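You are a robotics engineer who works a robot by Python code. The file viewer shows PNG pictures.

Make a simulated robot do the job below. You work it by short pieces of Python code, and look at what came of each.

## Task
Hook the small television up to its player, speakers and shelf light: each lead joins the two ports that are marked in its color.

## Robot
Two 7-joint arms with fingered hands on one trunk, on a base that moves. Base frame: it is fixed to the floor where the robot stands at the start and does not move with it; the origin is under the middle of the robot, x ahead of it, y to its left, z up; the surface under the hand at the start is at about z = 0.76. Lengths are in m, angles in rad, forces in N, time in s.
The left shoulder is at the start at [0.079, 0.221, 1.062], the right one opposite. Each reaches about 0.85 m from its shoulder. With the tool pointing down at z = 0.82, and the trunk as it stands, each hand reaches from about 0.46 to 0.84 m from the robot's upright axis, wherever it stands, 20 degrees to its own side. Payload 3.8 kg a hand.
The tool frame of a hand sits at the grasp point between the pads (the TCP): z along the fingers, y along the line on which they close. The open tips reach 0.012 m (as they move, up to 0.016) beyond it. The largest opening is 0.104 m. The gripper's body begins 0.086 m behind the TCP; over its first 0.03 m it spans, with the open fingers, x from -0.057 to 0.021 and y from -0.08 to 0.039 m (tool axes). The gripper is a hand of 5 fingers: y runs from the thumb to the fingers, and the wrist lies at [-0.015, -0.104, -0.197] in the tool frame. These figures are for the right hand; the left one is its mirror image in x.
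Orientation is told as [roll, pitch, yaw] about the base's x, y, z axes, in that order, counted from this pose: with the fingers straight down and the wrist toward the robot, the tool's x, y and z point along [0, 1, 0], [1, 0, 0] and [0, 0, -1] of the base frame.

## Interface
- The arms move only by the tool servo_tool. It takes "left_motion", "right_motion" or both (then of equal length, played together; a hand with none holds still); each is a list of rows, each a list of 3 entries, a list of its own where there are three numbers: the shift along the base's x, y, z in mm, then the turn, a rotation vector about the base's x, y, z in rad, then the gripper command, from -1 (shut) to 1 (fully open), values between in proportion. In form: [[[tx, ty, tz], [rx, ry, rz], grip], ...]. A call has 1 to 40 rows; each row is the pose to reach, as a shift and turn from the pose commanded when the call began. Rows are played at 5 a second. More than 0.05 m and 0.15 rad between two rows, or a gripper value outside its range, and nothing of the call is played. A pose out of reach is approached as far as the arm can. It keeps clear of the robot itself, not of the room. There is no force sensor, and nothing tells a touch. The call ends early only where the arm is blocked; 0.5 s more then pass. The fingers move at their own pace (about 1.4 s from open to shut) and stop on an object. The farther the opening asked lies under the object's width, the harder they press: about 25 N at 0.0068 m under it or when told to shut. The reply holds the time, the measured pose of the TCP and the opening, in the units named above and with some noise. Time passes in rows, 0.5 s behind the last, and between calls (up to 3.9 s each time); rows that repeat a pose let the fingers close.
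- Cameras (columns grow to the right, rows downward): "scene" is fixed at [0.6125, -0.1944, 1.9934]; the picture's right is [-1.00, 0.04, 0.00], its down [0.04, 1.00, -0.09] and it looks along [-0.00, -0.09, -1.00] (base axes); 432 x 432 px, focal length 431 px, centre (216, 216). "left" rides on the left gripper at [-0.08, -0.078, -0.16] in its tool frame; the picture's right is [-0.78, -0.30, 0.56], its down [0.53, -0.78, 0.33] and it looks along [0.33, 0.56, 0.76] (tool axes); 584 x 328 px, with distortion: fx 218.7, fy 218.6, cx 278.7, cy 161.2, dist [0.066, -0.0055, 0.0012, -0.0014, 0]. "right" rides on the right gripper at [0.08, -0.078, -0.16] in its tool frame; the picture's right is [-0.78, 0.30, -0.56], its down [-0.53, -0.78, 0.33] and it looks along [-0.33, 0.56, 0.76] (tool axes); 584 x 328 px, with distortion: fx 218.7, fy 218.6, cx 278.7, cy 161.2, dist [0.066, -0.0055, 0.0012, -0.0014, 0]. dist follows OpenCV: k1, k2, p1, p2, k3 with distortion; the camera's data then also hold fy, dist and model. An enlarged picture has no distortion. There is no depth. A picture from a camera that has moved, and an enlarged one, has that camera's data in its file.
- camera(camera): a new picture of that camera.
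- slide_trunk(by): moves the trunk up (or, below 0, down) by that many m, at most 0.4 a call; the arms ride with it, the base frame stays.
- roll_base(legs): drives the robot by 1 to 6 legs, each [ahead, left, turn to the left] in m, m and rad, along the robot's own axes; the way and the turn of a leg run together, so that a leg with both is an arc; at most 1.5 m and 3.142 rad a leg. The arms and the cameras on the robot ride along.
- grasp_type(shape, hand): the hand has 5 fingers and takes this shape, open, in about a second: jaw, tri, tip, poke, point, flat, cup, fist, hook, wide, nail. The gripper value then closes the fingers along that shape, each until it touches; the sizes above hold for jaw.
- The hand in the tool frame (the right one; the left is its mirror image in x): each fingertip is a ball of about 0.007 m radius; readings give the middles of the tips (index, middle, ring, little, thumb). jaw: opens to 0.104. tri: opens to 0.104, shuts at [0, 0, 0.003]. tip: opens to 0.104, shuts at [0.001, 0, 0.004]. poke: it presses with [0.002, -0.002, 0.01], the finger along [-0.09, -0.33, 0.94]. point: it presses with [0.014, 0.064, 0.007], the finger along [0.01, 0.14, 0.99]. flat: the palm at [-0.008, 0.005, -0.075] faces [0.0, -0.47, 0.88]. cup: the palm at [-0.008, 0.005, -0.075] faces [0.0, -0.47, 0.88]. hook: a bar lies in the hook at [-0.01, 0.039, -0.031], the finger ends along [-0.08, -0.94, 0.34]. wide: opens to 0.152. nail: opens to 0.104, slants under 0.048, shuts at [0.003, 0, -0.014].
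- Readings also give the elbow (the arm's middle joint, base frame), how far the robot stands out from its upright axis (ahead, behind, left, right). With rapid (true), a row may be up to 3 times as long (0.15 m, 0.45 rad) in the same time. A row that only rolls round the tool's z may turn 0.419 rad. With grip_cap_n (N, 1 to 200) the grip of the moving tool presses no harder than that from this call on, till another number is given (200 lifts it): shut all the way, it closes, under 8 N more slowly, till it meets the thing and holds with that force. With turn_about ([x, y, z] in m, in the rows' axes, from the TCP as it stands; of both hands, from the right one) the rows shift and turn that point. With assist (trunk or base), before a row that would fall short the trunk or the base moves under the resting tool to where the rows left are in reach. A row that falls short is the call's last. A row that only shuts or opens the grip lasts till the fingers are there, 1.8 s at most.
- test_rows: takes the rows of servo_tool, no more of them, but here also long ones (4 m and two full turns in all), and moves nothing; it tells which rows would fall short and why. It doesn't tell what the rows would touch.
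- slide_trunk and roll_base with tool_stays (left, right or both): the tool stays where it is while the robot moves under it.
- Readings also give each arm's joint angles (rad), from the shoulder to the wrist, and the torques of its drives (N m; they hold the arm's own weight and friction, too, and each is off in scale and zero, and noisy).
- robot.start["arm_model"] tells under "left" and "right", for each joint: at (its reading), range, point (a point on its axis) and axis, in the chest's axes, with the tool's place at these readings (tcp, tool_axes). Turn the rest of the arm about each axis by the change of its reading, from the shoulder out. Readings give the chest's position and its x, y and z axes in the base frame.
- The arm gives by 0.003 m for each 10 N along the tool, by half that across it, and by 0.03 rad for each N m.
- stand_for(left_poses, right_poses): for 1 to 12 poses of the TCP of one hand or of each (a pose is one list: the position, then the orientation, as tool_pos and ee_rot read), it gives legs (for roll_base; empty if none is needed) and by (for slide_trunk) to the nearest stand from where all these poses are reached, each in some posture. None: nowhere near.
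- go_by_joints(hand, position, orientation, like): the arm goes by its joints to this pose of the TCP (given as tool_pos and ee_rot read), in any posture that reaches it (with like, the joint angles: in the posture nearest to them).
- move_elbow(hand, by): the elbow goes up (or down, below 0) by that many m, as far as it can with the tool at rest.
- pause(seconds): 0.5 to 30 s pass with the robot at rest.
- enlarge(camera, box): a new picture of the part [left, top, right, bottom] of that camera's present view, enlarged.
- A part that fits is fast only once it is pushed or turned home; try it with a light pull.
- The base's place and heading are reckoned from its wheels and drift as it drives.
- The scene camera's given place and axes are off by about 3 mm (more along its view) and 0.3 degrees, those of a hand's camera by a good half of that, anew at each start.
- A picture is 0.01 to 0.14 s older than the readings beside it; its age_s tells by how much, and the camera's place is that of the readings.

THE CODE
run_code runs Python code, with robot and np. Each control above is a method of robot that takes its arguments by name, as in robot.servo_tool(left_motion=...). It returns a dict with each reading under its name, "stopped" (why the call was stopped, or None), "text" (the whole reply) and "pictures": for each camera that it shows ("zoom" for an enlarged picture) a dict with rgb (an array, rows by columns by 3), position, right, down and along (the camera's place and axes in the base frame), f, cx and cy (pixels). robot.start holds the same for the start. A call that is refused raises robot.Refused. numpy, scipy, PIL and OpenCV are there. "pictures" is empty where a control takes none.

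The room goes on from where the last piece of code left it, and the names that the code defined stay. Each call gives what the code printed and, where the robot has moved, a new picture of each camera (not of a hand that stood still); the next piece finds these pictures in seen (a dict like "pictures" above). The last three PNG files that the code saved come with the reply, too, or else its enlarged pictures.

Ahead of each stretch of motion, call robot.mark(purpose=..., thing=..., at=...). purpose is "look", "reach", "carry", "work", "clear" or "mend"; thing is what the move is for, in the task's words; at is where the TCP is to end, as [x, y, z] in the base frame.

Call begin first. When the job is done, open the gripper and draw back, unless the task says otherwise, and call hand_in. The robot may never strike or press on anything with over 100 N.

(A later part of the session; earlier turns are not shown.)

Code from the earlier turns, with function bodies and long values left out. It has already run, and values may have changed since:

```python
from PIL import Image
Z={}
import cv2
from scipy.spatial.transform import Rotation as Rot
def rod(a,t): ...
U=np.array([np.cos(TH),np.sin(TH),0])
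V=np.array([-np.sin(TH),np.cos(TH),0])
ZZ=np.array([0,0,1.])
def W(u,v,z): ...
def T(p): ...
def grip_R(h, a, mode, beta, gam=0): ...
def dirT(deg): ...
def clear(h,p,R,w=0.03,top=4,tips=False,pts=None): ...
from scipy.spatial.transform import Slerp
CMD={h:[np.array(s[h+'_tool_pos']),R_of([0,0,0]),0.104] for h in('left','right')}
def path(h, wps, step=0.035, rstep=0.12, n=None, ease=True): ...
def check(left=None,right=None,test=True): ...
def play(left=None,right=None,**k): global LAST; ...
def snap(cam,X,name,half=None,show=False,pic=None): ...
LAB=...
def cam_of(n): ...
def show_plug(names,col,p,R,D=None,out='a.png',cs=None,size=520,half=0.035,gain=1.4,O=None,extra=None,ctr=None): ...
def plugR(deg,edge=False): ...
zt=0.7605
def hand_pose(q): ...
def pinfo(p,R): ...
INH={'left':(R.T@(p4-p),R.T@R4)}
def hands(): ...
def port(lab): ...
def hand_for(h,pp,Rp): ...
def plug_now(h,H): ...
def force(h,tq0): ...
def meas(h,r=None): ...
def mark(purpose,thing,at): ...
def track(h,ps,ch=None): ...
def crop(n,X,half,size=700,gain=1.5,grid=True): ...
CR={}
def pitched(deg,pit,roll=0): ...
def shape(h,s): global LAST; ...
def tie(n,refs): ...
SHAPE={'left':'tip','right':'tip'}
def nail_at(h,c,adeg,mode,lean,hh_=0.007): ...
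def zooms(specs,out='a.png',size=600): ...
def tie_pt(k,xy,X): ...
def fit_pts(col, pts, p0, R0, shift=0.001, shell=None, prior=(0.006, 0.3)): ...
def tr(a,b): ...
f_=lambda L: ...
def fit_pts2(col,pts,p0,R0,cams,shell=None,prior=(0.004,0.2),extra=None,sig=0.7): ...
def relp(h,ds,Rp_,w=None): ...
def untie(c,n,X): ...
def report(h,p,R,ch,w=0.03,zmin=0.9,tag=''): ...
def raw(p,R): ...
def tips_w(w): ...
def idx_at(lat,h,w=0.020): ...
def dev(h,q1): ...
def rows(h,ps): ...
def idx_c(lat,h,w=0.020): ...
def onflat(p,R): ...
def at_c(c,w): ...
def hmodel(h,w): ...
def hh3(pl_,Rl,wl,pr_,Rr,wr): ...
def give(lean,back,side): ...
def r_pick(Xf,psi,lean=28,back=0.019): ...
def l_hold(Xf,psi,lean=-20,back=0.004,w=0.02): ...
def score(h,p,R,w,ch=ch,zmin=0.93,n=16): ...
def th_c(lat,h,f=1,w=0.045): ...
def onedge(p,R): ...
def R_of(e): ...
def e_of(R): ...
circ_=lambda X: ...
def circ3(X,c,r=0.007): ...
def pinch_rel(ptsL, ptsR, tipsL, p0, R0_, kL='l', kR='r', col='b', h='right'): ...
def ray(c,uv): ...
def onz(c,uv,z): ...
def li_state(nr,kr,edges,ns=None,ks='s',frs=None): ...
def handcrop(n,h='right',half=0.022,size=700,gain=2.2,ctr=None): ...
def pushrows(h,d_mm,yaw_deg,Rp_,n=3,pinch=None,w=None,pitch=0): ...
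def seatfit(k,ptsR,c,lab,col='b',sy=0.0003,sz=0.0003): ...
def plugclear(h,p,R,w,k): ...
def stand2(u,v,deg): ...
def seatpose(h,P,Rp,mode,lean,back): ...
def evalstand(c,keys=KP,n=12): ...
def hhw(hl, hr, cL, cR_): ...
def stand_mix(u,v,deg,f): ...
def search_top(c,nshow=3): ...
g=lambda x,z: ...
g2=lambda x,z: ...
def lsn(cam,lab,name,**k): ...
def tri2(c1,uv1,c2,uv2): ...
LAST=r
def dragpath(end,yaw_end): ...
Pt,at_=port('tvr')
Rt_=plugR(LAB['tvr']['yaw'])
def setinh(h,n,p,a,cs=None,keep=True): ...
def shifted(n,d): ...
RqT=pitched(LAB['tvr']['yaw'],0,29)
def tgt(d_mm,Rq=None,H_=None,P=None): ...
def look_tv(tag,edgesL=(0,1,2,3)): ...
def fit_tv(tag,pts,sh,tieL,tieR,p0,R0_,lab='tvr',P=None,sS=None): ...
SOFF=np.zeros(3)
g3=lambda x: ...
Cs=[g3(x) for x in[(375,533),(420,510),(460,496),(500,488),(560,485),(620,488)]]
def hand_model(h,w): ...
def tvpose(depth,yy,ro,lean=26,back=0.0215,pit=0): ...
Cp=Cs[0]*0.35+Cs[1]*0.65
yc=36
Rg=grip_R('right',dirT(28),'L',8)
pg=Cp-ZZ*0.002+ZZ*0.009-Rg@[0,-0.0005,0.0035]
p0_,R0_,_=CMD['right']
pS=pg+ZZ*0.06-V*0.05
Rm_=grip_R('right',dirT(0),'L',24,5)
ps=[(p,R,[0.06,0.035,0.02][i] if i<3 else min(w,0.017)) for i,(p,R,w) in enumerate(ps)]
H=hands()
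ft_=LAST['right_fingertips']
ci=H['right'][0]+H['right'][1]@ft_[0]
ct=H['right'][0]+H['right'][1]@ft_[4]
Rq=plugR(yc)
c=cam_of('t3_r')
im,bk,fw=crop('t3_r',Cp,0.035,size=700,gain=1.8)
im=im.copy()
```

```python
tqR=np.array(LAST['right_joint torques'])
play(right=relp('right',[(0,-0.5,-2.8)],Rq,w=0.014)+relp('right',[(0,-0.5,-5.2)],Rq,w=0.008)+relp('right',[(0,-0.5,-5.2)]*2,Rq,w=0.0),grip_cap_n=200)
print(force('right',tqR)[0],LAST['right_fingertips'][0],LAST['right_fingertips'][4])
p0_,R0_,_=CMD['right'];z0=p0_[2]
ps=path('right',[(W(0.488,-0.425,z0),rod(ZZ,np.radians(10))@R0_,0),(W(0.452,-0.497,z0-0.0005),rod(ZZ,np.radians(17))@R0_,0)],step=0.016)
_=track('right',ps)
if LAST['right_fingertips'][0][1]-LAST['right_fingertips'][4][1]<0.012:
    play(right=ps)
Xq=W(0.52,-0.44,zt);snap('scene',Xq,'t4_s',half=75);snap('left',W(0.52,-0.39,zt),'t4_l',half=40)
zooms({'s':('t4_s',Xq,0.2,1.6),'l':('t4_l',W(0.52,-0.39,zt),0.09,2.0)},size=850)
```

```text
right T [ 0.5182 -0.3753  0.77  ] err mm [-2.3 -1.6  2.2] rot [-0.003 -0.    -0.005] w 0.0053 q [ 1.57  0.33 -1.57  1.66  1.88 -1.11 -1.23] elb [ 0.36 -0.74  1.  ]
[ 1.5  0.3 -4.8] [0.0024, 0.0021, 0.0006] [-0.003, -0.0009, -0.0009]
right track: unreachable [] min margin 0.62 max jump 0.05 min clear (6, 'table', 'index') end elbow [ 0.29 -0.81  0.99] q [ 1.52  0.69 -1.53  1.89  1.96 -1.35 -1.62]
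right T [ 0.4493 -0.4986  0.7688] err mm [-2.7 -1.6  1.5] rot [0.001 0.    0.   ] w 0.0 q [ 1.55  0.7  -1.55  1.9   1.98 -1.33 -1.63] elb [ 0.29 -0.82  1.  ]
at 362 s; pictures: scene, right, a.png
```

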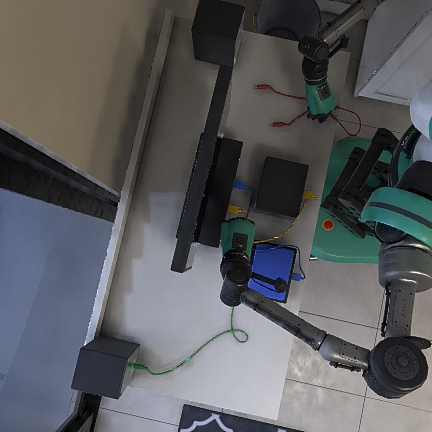

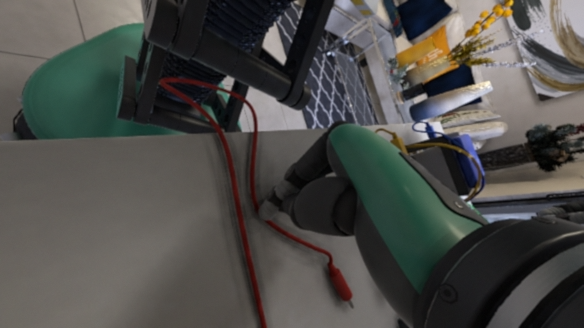

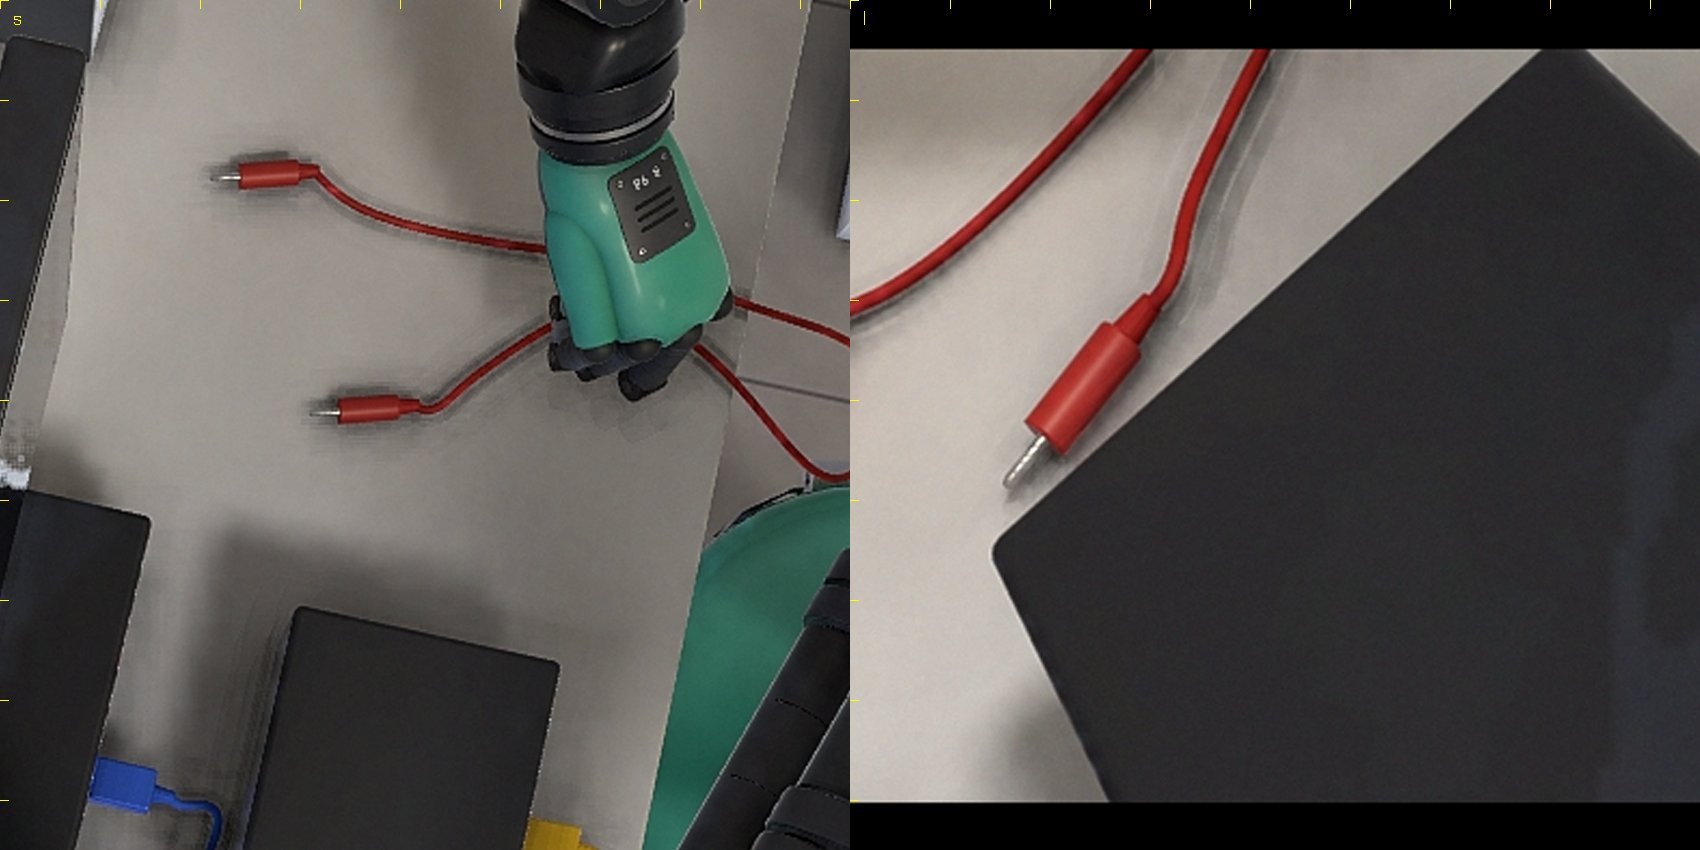

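```python
cS=cam_of('t4_s');g3=lambda x:onz(cS,CR['s'][1](*x),zt+0.006)
fB=g3((339,411));rB=g3((398,407));a=T(fB-rB);ywB=np.degrees(np.arctan2(a[1],a[0]));print(np.round(T(fB),4),ywB)
SHAPE['right']='nail';pB,RB=nail_at('right',fB-dirT(ywB)*0.0215,ywB,'L',28);print(f_(clear('right',pB,RB,0.024,3)));SHAPE['right']='tip'
p0_,R0_,_=CMD['right'];pS=pB+ZZ*0.05-U*0.02-V*0.025
ps=[(p0_+ZZ*0.002,R0_,0.016)];CMD_save=CMD['right'];CMD['right']=list(ps[0])
ps+=path('right',[(p0_+ZZ*0.024+U*0.008+V*0.004,R0_,0.03),(pS,RB,0.07)],step=0.025,rstep=0.11);CMD['right']=CMD_save
check(right=ps,test=False);_=track('right',ps);print(f_(clear('right',pS,RB,0.104,2,tips=True)))
mark('mend','red lead plug for the television',pB)
play(right=ps);shape('right','nail');SHAPE['right']='nail'
Xb=W(0.555,-0.42,zt+0.006);snap('scene',Xb,'t5_s',half=30);snap('right',Xb,'t5_r',half=50);snap('left',Xb,'t5_l',half=25)
zooms({'r':('t5_r',Xb,0.05,1.8),'l':('t5_l',Xb,0.05,2.0),'s':('t5_s',Xb,0.08,1.6)},size=650)
```

```text
[ 0.561  -0.4362  0.7665] 15.772002898160814
0:table/thumb 62:player/index 90:tvbase/little
right 9 rows; min clear ((8, 'table', 'index'), 0)
right track: unreachable [] min margin 0.45 max jump 0.11 min clear (8, 'table', 'index') end elbow [ 0.27 -0.83  1.02] q [ 1.64  0.81 -1.61  2.07  1.74 -0.75 -1.23]
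35:table/itip 78:player/itip
right T [ 0.528  -0.4663  0.8078] err mm [-0.  -1.4  0.7] rot [ 0.001  0.001 -0.001] w 0.0666 q [ 1.55  0.81 -1.52  2.07  1.69 -0.81 -1.22] elb [ 0.27 -0.84  1.01]
shape nail None 0.0918
at 366 s; pictures: scene, right, a.png
```

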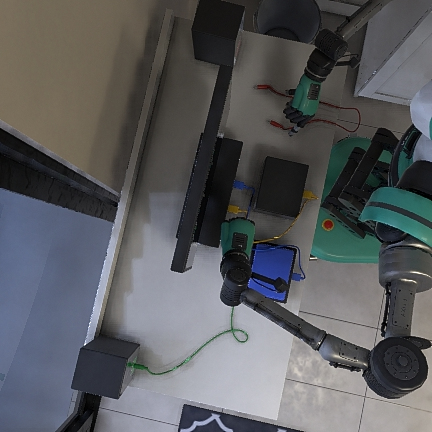

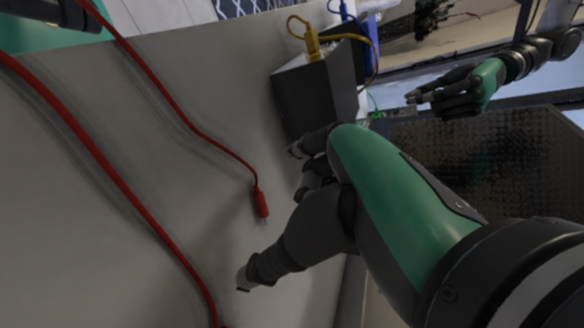

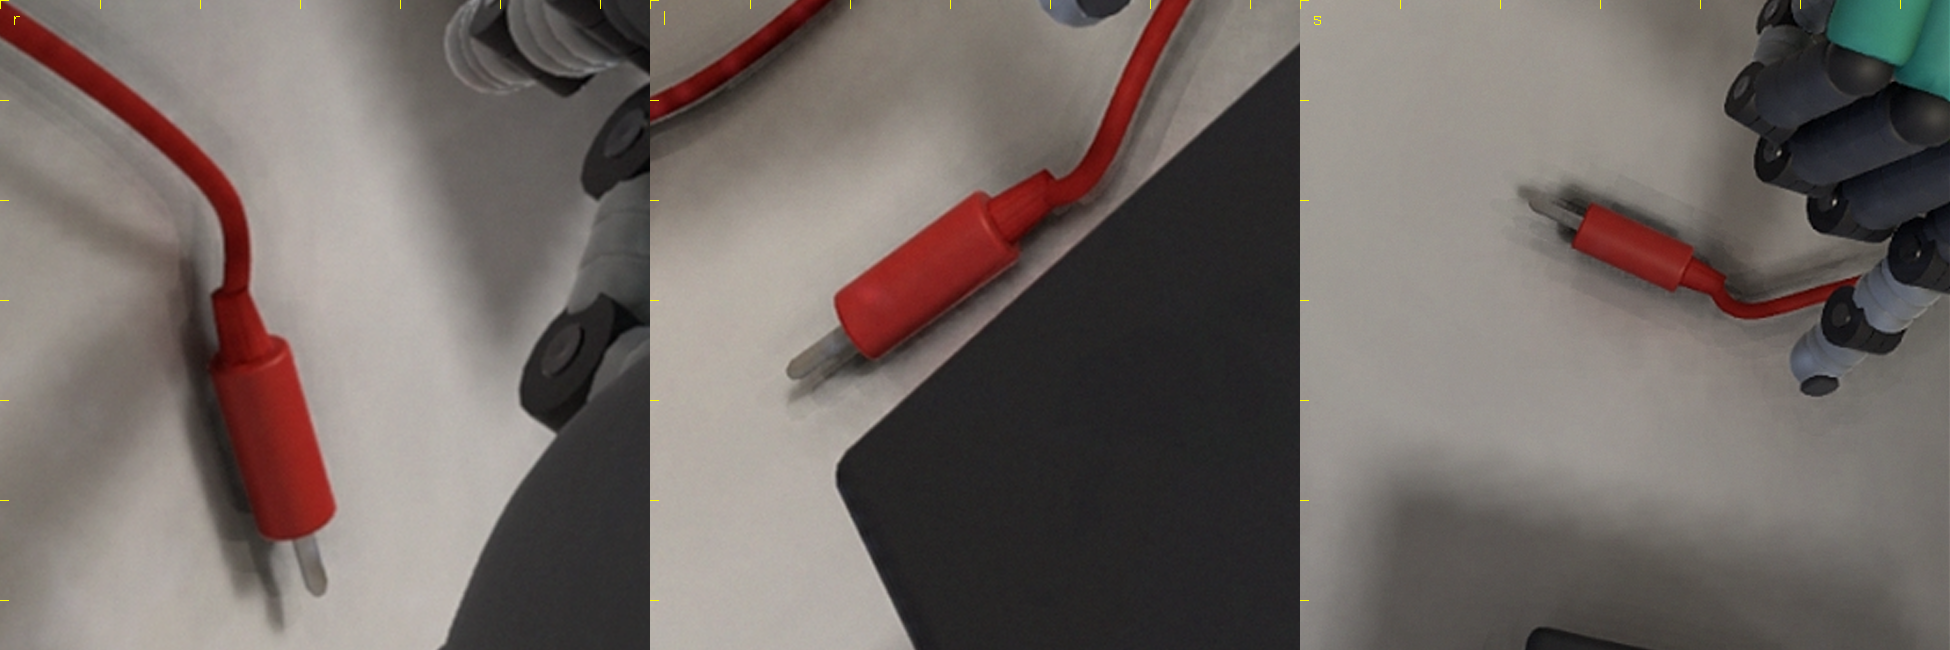

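```python
pts={'r':[(210,368),(235,450),(262,533),(290,541),(320,532),(335,510),(312,420),(288,340)],'l':[(185,298),(260,243),(328,192),(367,255),(300,305),(228,358),(198,335)],'s':[(288,203),(340,223),(394,245),(376,292),(325,270),(272,246)]}
sh={'r':[(310,592),(320,597),(327,585),(295,545),(318,540)],'l':[(137,372),(143,379),(180,332),(195,348)],'s':[(228,200),(240,192),(238,208)]}
pB7,RB7=fit_pts('r',pts,fB+U*0.002-V*0.008,plugR(-12),shift=[0.001,0.0015,0.0015],shell=sh,prior=(0.015,0.3));print(pinfo(pB7,RB7))
cs=fit_pts.cs;dR=untie(cs['t5_r'],'t5_r',pB7);print(np.round(1000*T(dR),1))
show_plug(['t5_r','t5_l','t5_s'],'r',pB7,RB7,out='b.png',size=500,gain=2.0,half=0.03,cs=cs)
```

```text
res [ 0.7  0.3 -0.5  0.1  0.9 -1.  -0.2  0.4 -0.  -1.3  1.  -0.6 -1.4  0.2 -0.6  0.8 -1.7  1.6  3.7  1.2  1.4  1.1 -0.3  0.8 -0.9  0.8  0.2  1.3 -0.5  0.   2.5
  3.9 -0.3] shifts [0.09 0.67 1.19 1.69 0.54 0.71] sd [0.71 0.73 0.94] [8.7 0.4 0.3]
front [ 0.5713 -0.4437  0.7673] yaw -13.4 pitch 0.2 roll 9.6
[ 0.6 -0.4  0. ]
at 366 s; pictures: b.png
```

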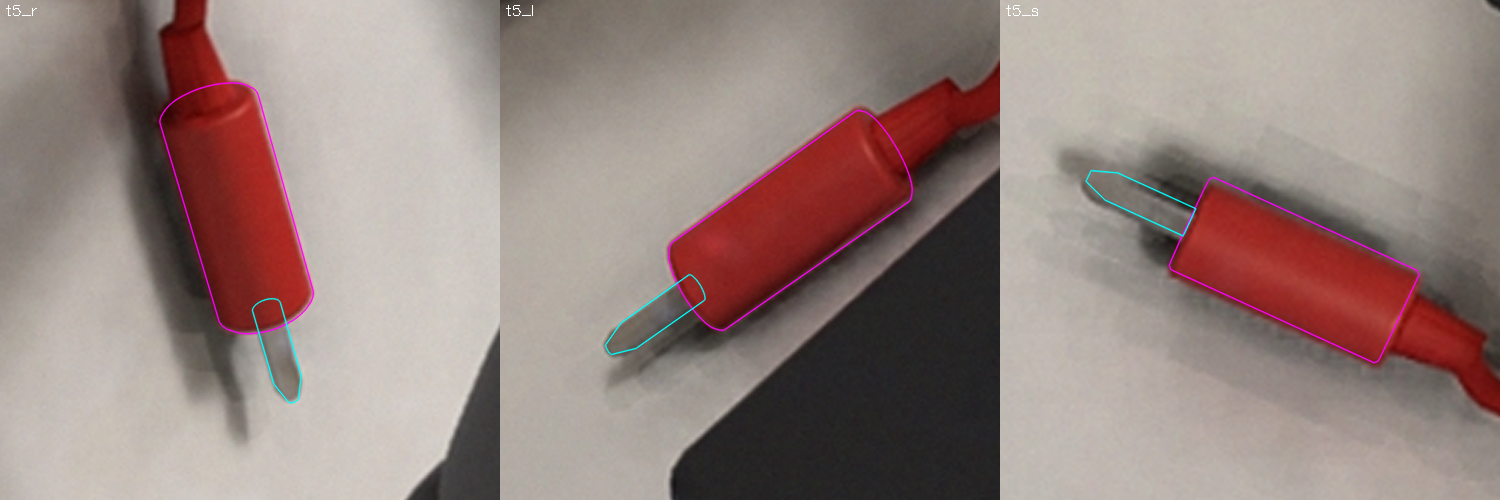

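```python
fB=pB7.copy();ywB=-13.4;Rp_=plugR(ywB)
pB,RB=nail_at('right',fB-dirT(ywB)*0.0215,ywB,'L',28);pB=pB+dR+Rp_[:,1]*0.001
ps=path('right',[(pB+ZZ*0.028-U*0.004,RB,0.026),(pB+ZZ*0.003,RB,0.024)],step=0.012,rstep=0.08)
ps=[(p,R,[0.06,0.04,0.028][i] if i<3 else min(w,0.026)) for i,(p,R,w) in enumerate(ps)]
print([round(1000*(p[2]-zt)) for p,R,w in ps]);_=track('right',ps)
play(right=ps)
Xc=fB-dirT(ywB)*0.015
snap('right',Xc,'t6_r',half=45);snap('left',Xc,'t6_l',half=16)
H=hands();ft_=LAST['right_fingertips'];ci=H['right'][0]+H['right'][1]@ft_[0];ct=H['right'][0]+H['right'][1]@ft_[4]
print(np.round(1000*Rp_.T@(ci-fB),1),np.round(1000*Rp_.T@(ct-fB),1))
ims=[]
for n in('t6_r','t6_l'):
    c=cam_of(n);show_plug([n],'r',fB,Rp_,out='b.png',size=700,gain=2.0,half=0.035,extra=[(circ3(ci,c),(0,255,0),True),(circ3(ct,c),(0,255,0),True)],ctr=Xc);ims.append(np.array(Image.open('b.png')))
Image.fromarray(np.concatenate(ims,1)).save('b.png')
```

```text
[46, 45, 44, 41, 38, 34, 29, 24, 17, 8, 0]
right track: unreachable [] min margin 0.39 max jump 0.16 min clear (4, 'table', 'thumb') end elbow [ 0.29 -0.81  0.99] q [ 1.51  0.65 -1.65  2.08  0.86 -0.74 -0.19]
right T [ 0.5573 -0.4424  0.7592] err mm [-1.8 -2.4 -0.9] rot [0.004 0.001 0.006] w 0.0238 q [ 1.46  0.66 -1.6   2.09  0.87 -0.77 -0.24] elb [ 0.3  -0.81  0.98]
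[-23.6  18.4   4.8] [-24.  -20.    5.5]
at 368 s; pictures: scene, right, b.png
```

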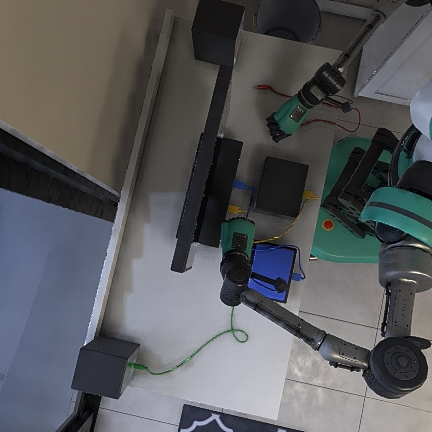

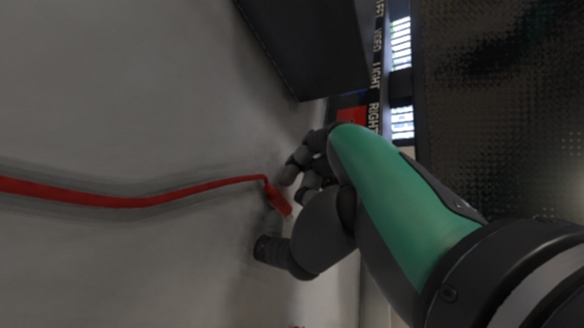

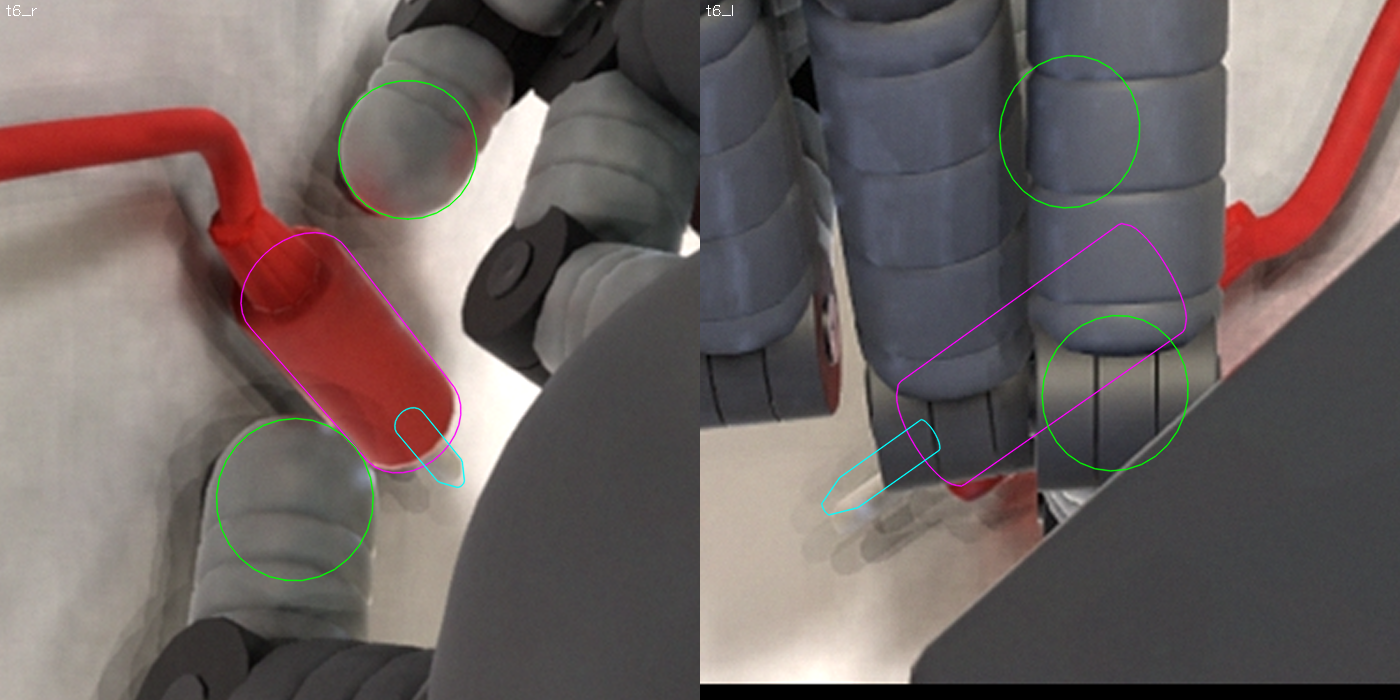

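```python
tqR=np.array(LAST['right_joint torques'])
play(right=relp('right',[(1.8,1.2,-2.5)],Rp_,w=0.023)+relp('right',[(1.8,1.2,-6.0)]*2,Rp_,w=0.022)+relp('right',[(1.8,1.2,-6.0)]*4,Rp_,w=0.0),grip_cap_n=6)
p,R=meas('right');ft_=LAST['right_fingertips'];print(force('right',tqR)[0],ft_[0],ft_[4],[round(1000*((p+R@ft_[i])[2]-zt),1) for i in(0,4)])
snap('right',Xc,'t7_r',half=45);snap('left',Xc,'t7_l',half=16)
zooms({'r':('t7_r',Xc,0.035,2.2),'l':('t7_l',Xc,0.035,2.2)},size=800)
```

```text
right T [ 0.5595 -0.4393  0.757 ] err mm [-1.6 -0.1  2.9] rot [ 0.004  0.001 -0.004] w 0.0099 q [ 1.44  0.65 -1.6   2.07  0.85 -0.76 -0.22] elb [ 0.3  -0.81  0.97]
[-0.6 -1.1 -2.8] [0.0038, 0.0107, -0.0144] [0.0036, -0.0132, -0.016] [np.float64(7.5), np.float64(8.9)]
at 370 s; pictures: scene, right, a.png
```

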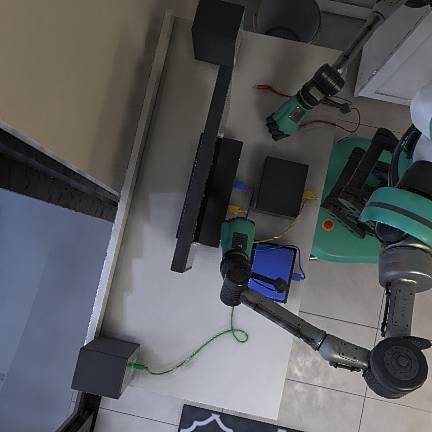

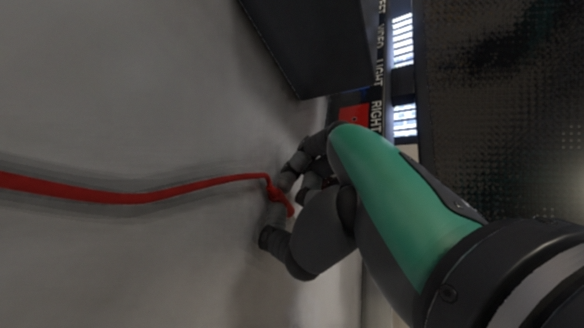

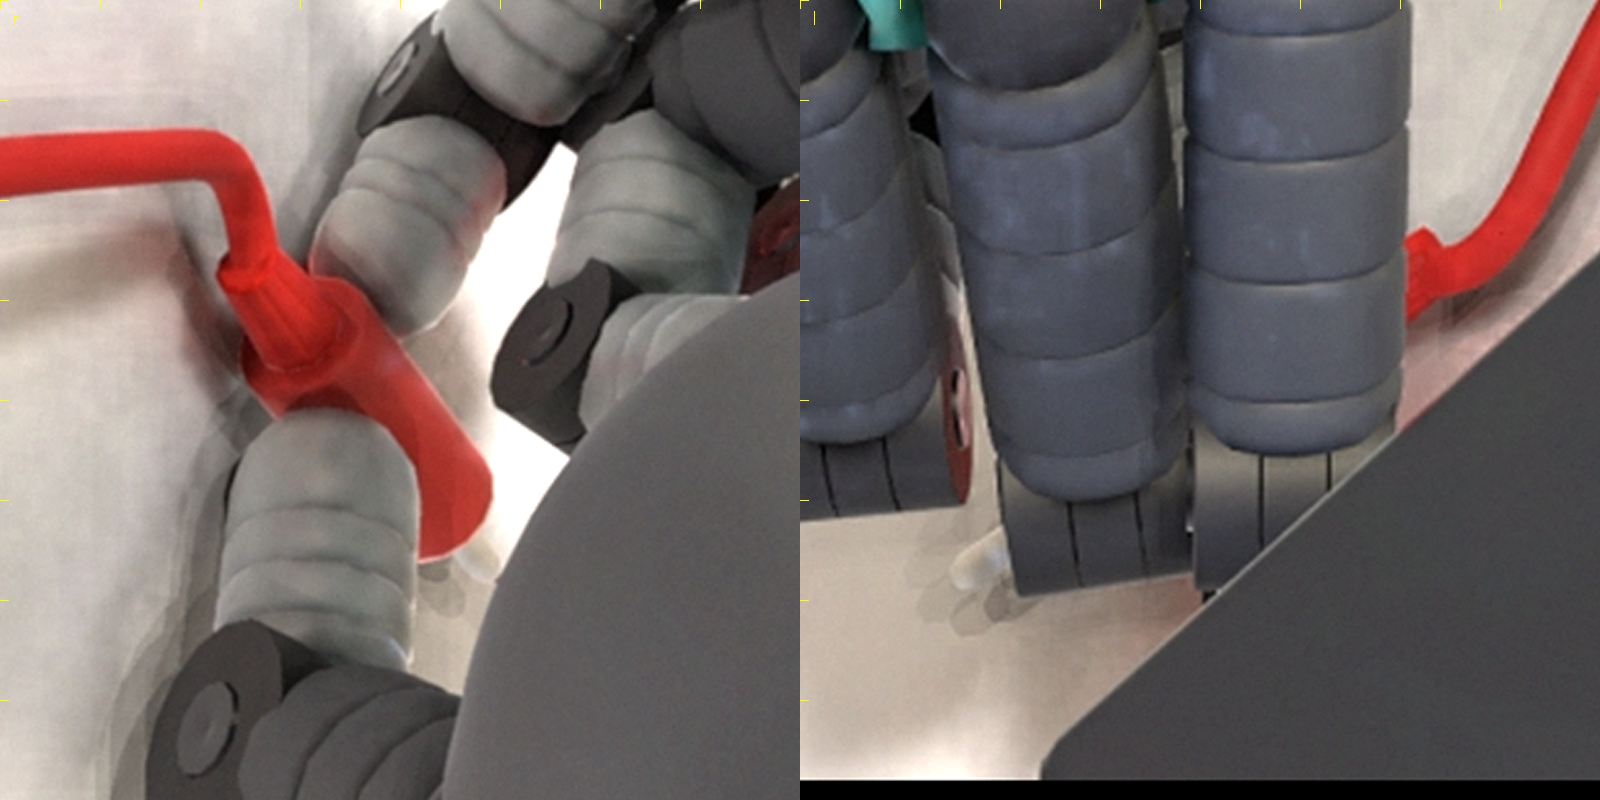

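```python
pts={'r':[(315,279),(350,284),(385,320),(440,398),(485,462),(492,495),(472,538),(425,560),(242,355),(250,388),(275,415)]}
sh={'r':[(462,565),(482,582),(498,578),(497,555)],'l':[(150,575),(160,590),(170,552),(195,577)]}
pts['l']=[(612,320)][:0] or [(604,400)][:0]
pts={'r':pts['r']};cams={'r':cam_of('t7_r')}
ex=lambda p,R:[(p[2]-zt-0.0075)/0.001,R[2,0]/0.05]
pB8,RB8=fit_pts2('r',pts,fB,Rp_,cams,shell={'r':sh['r']},prior=(0.003,0.1),extra=ex);print(pinfo(pB8,RB8))
ph_,Rh_=hand_pose(Z['t7_r']);a=RB8[:,0];l_=np.cross(ZZ,a);l_/=np.linalg.norm(l_);Rf=np.array([a,l_,np.cross(a,l_)]).T
INH['right']=(Rh_.T@(pB8-ph_),Rh_.T@Rf);setinh('right','t7_r',pB8,a)
YE,RO=17,25;RqE=pitched(LAB['tvr']['yaw']+YE,0,RO)
pE1,RE1=hand_for('right',Pt-at_*0.009-Rt_[:,1]*0.068+ZZ*0.001-RqE[:,0]*0.0133,RqE)
p0_,R0_,_=CMD['right'];S2=Slerp([0,1],Rot.from_matrix([R0_,RE1]))
lift=[(p0_+ZZ*0.008,R0_,0),(p0_+ZZ*0.016+U*0.001,R0_,0)]
CMD_save=CMD['right'];CMD['right']=list(lift[-1])
ps=lift+path('right',[(W(0.578,-0.425,0.785),S2(0.45).as_matrix(),0),(pE1,RE1,0)],step=0.015,rstep=0.08);CMD['right']=CMD_save
print([f_([y for y in clear('right',p,R,0.011,3) if y[1]!='table'][:1]) for p,R,w in ps]);_=track('right',ps)
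```

```text
res [-0.2 -0.4  1.3  0.3 -0.6 -1.4 -0.5 -0.7 -0.6  1.1  0.1 -1.1  1.2  0.4  0.3 -1.6  0.2] sd [0.92 0.09 0.48] [5.4 0.5 0.4]
front [ 0.5679 -0.4467  0.7664] yaw -15.6 pitch 0.6 roll -3.1
moved in hand [0. 0. 0.] [-0. -0. -0.] index [-21.   13.2   0.8] thumb [-20.7 -10.7   2.2] lean 27.2 skew -1.9
['57:player/index', '57:player/index', '57:player/index', '57:player/index', '56:player/index', '55:player/index', '53:player/index', '50:player/index', '45:player/index', '38:player/index', '32:player/index', '26:player/index', '20:player/index']
right track: unreachable [] min margin 0.43 max jump 0.18 min clear (6, 'table', 'thumb') end elbow [ 0.31 -0.75  0.92] q [ 1.22  0.43 -1.25  1.54  2.06 -0.86 -1.65]
at 370 s; pictures: none, as the robot has not moved
```

```python
mark('carry','red lead plug to the television',hand_for('right',Pt,RqT)[0])
play(right=ps,grip_cap_n=7)
H=hands();pp,Rp_=plug_now('right',H);Xc=pp-Rp_[:,0]*0.008
snap('right',Xc,'u1_r',half=45);snap('left',Xc,'u1_l',half=16);snap('scene',Xc,'u1_s',half=14)
print(LAST['right_fingertips'][0],LAST['right_fingertips'][4])
zooms({'r':('u1_r',Xc,0.035,2.0),'l':('u1_l',Xc,0.035,2.0),'s':('u1_s',Xc,0.035,1.8)},size=650)
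```

```text
right T [ 0.6012 -0.3745  0.7918] err mm [-1.  -0.3 -0.2] rot [-0.005  0.003  0.   ] w 0.0073 q [ 1.28  0.46 -1.33  1.55  2.13 -0.81 -1.67] elb [ 0.32 -0.76  0.93]
[0.0036, 0.0099, -0.0123] [0.0037, -0.0127, -0.0146]
at 373 s; pictures: scene, right, a.png
```

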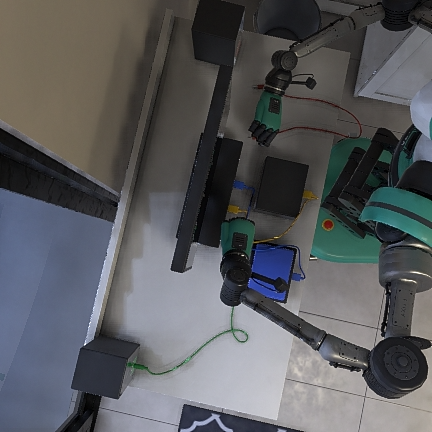

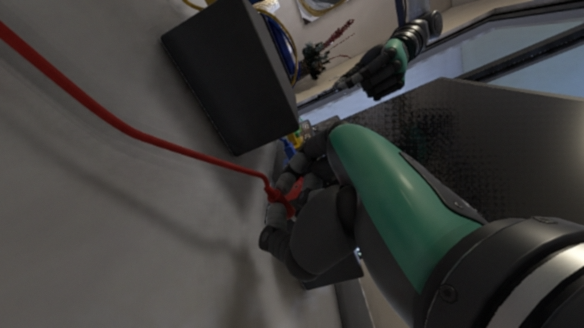

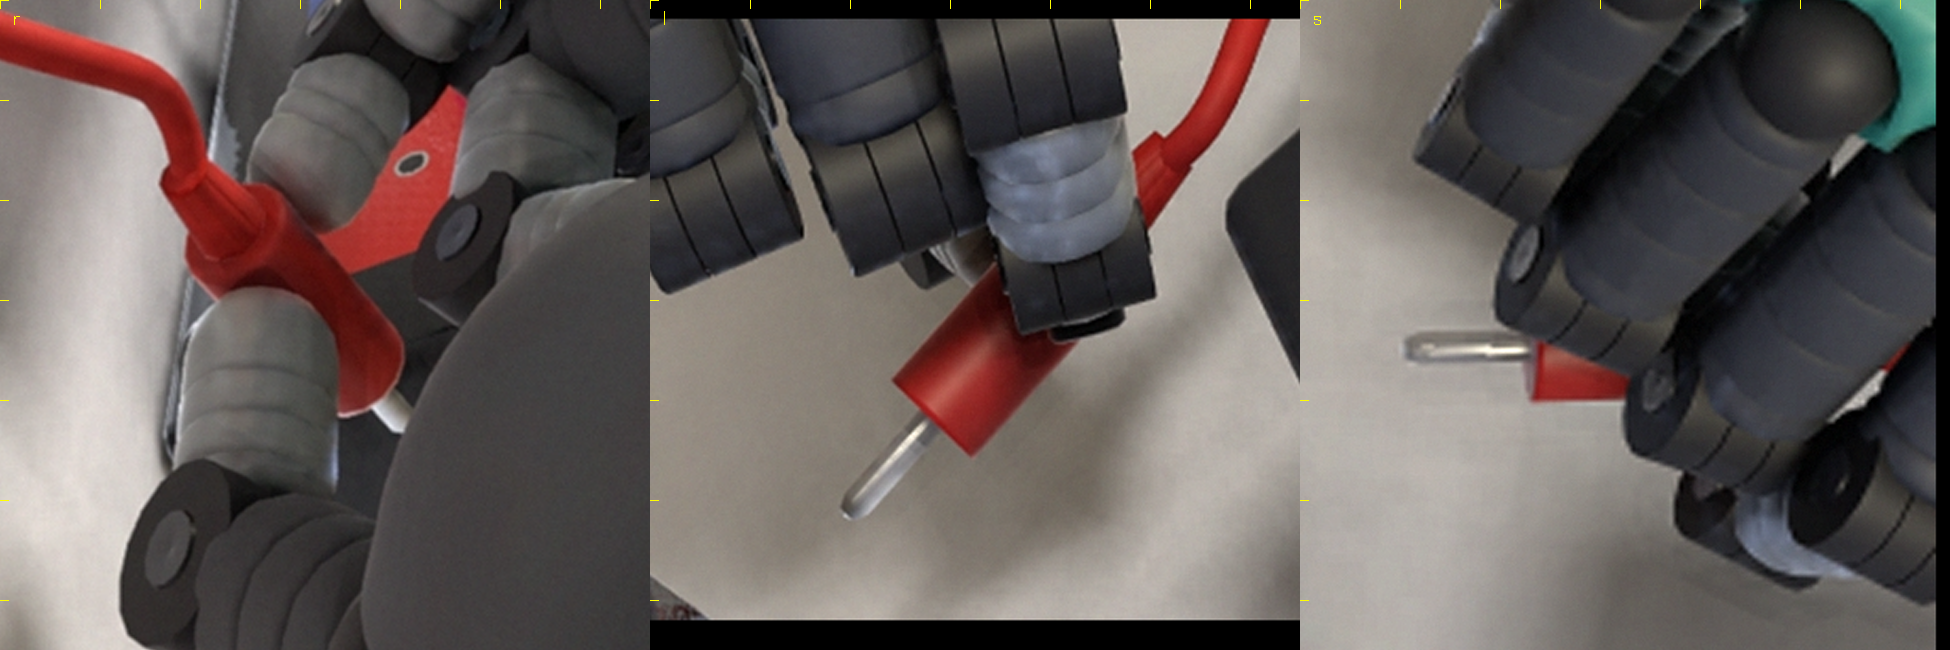

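```python
snap('left',LAB['tvr']['c'],'u1_lt',half=20);cl=tie('u1_lt',[('tvr',(0,1,2,3))]);dL=untie(cl,'u1_lt',Pt)
cr=tie_pt('r',(411,163),Pt);dR=untie(cr,'u1_r',Pt);print(np.round(1000*Rt_.T@dL,1),np.round(1000*Rt_.T@dR,1))
pts={'r':[(245,184),(275,188),(305,222),(355,283),(397,335),(404,365),(385,398),(342,417),(186,250),(193,280),(210,298)],'l':[(243,379),(290,328),(345,268),(320,457),(370,402),(420,347),(280,418)],'s':[(232,400),(280,400),(320,399),(227,365)]}
sh={'r':[(375,412),(395,432),(402,395)],'l':[(190,508),(195,518),(208,518),(225,460),(262,420),(280,440),(245,482)],'s':[(104,348),(120,334),(120,362),(190,331),(210,361)]}
cams={'r':cr,'l':shifted('u1_l',dL),'s':cam_of('u1_s')}
pB9,RB9=fit_pts2('r',pts,pp,Rp_,cams,shell=sh,prior=(0.006,0.15),sig=1.0);print(pinfo(pB9,RB9))
d=Rt_.T@RB9[:,0];print('tip-port',np.round(1000*Rt_.T@(pB9+RB9[:,0]*0.0133-Pt),1))
setinh('right','u1_r',pB9,RB9[:,0],{'u1_r':dict(cr,cx=cam_of('u1_r')['cx']*2-cr['cx'],cy=cam_of('u1_r')['cy']*2-cr['cy'])} if False else None)
show_plug(['u1_r','u1_l','u1_s'],'r',pB9,RB9,out='b.png',size=560,gain=2.0,half=0.03,cs={'u1_r':cr,'u1_l':cams['l']})
```

```text
u1_lt tie px [-0.1    -0.4911] [ 0.  -0.2  0.1 -0.2]
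r tie px [ 5.2 -4.4]
[-0.  -0.1  0.1] [-0.4  0.7  2.1]
res [ 0.4  1.3  1.4  1.1  1.1  3.3  3.1  2.1 -0.8  1.9  1.9 -0.5 -1.4 -2.2  1.   0.1  0.4 -1.  -0.6  0.2  0.3 -5.6 -1.   2.   1.5  1.2  2.9  2.2 -1.2 -1.8 -1.3
 -0.4 -2.3  0.4  0.3 -0.8 -0.6] sd [0.08 0.06 0.07] [6.4 0.3 0.3]
front [ 0.6149 -0.3774  0.8   ] yaw 14.2 pitch 2.7 roll 27.7
tip-port [ -8.4 -67.8   1.5]
moved in hand [ 2.6 -0.3 -2.9] [ 0.  -3.1 -0.2] index [-22.5  12.7   3. ] thumb [-22.7  -9.9   4.9] lean 24.1 skew -2.1
at 373 s; pictures: b.png
```

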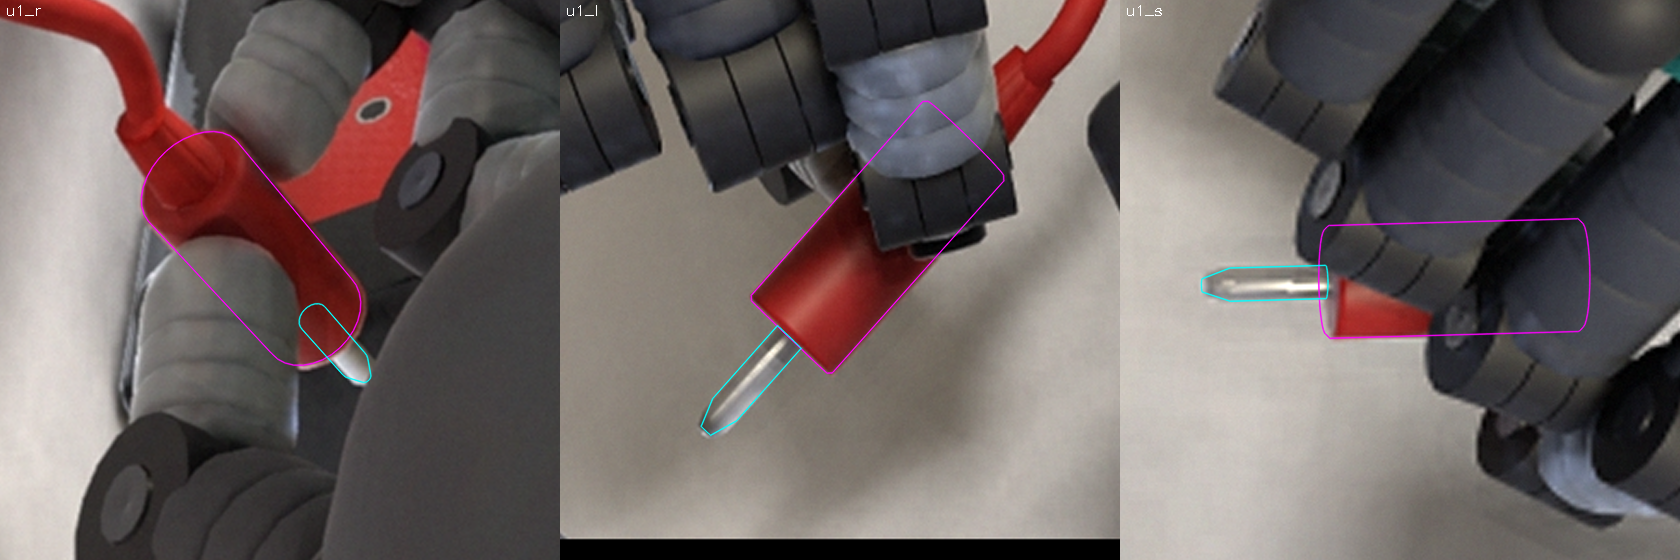

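```python
ph_,Rh_=hand_pose(Z['u1_r']);offc_=ph_-dR-CMD['right'][0]
ps=path('right',[relp('right',[(2.5,30,-0.5)],Rt_)[0],relp('right',[(4.4,67.3,-1.4)],Rt_)[0]],step=0.011)
print([f_(clear('right',p+offc_,R,0.011,2)) for p,R,w in ps[-3:]])
play(right=ps);look_tv('u2')
```

```text
['0:player/index 7:tvbase/little', '0:player/index 7:tvbase/little', '1:player/index 6:tvbase/little']
right T [ 0.6076 -0.3087  0.7928] err mm [-0.5 -1.7  2.2] rot [-0.005  0.003 -0.001] w 0.0073 q [ 1.31  0.29 -1.39  1.48  2.06 -0.72 -1.58] elb [ 0.35 -0.72  0.93]
[0.0036, 0.0099, -0.0123] [0.0037, -0.0127, -0.0146]
at 375 s; pictures: scene, right, a.png
```

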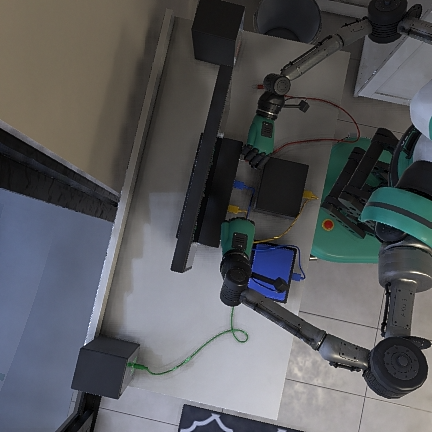

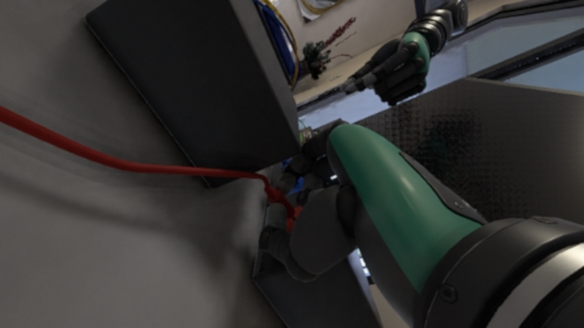

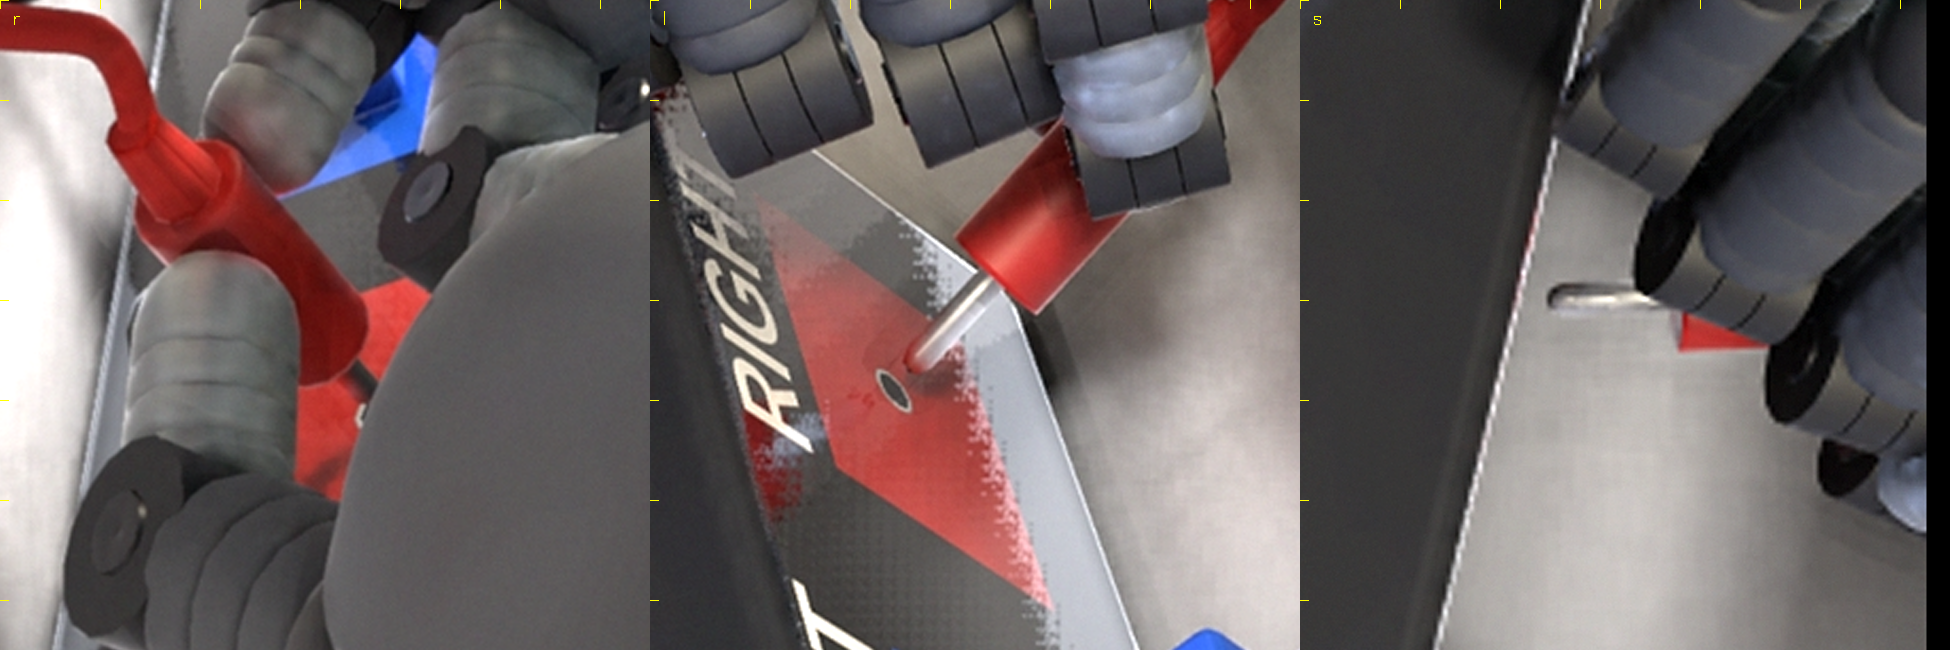

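```python
def fit_ls(tag,pts,sh,holeL,p0,R0_,lab='tvr',show=True,sz=None):
    P,a=port(lab);Rp=plugR(LAB[lab]['yaw']);cl=tie_pt('l',holeL,P);cS=cam_of(tag+'_s');cS['position']=cS['position']-SOFF
    cams={'l':cl,'s':cS};p,R=fit_pts2('r',pts,p0,R0_,cams,shell=sh,prior=(0.005,0.1),sig=1.0);d=Rp.T@R[:,0]
    print('tip-port',np.round(1000*Rp.T@(p+R[:,0]*0.0133-P),2),'front',np.round(1000*Rp.T@(p-P),2),'yaw %.1f pitch %.1f'%(np.degrees(np.arctan2(d[1],d[0])),np.degrees(np.arcsin(d[2]))))
    if show:show_plug([tag+'_l',tag+'_s'],'r',p,R,out='b.png',size=560,gain=2.0,half=0.03,cs={tag+'_l':cl,tag+'_s':cS})
    return p,R
pts={'l':[(306,236),(350,186),(405,122),(385,315),(430,265),(470,218),(345,277)],'s':[(381,350),(420,349),(460,347),(379,320)]}
sh={'l':[(253,362),(258,372),(270,372),(290,316),(325,275),(345,295),(308,336)],'s':[(247,298),(263,284),(263,311),(325,282),(345,310)]}
pB10,RB10=fit_ls('u2',pts,sh,(245,390),Pt-at_*0.017-Rt_[:,1]*0.004,RB9)
Hs=hand_pose(Z['u2_r']);pp,Rp_=plug_now('right',{'right':Hs});print('by hand',np.round(1000*Rt_.T@(pp+Rp_[:,0]*0.0133-Pt),1))
# scene check: port position in the scene picture from label streak
print(np.round(CR['s'][2](np.array([Pt,Pt+ZZ*0.015+Rt_[:,1]*0.022,Pt+ZZ*0.015-Rt_[:,1]*0.022])),1))
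```

```text
l tie px [ 1.1 -0.5]
res [ 0.5 -0.5 -0.2  3.2  1.   0.4 -1.  -0.2 -0.2 -0.7 -6.5  2.9  3.8  0.9 -1.1 -0.7 -1.2 -1.5  0.   1.1  0.5 -1.2 -1.3] sd [0.09 0.09 0.13] [5.4 0.5 0.8]
tip-port [-3.29 -0.85  0.16] front [-16.14  -4.26   0.06] yaw 14.8 pitch 0.4
by hand [-1.9 -2.4 -0.7]
[[215.9 299.6]
 [176.6 467.4]
 [269.   70.9]]
at 375 s; pictures: b.png
```

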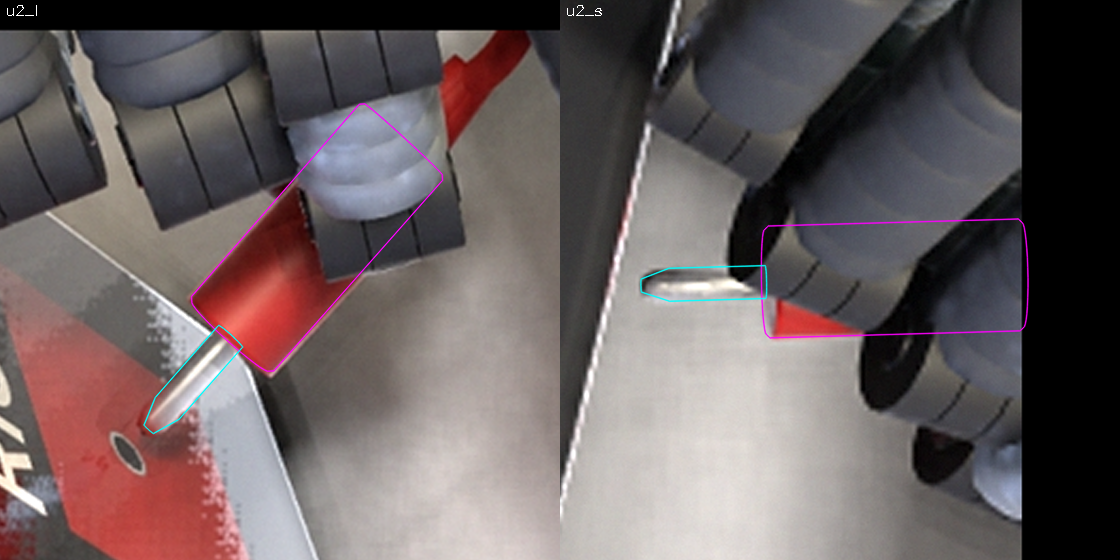

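```python
look_tv('v0')
```

```text
[0.0036, 0.0099, -0.0123] [0.0037, -0.0127, -0.0146]
at 375 s; pictures: a.png
```

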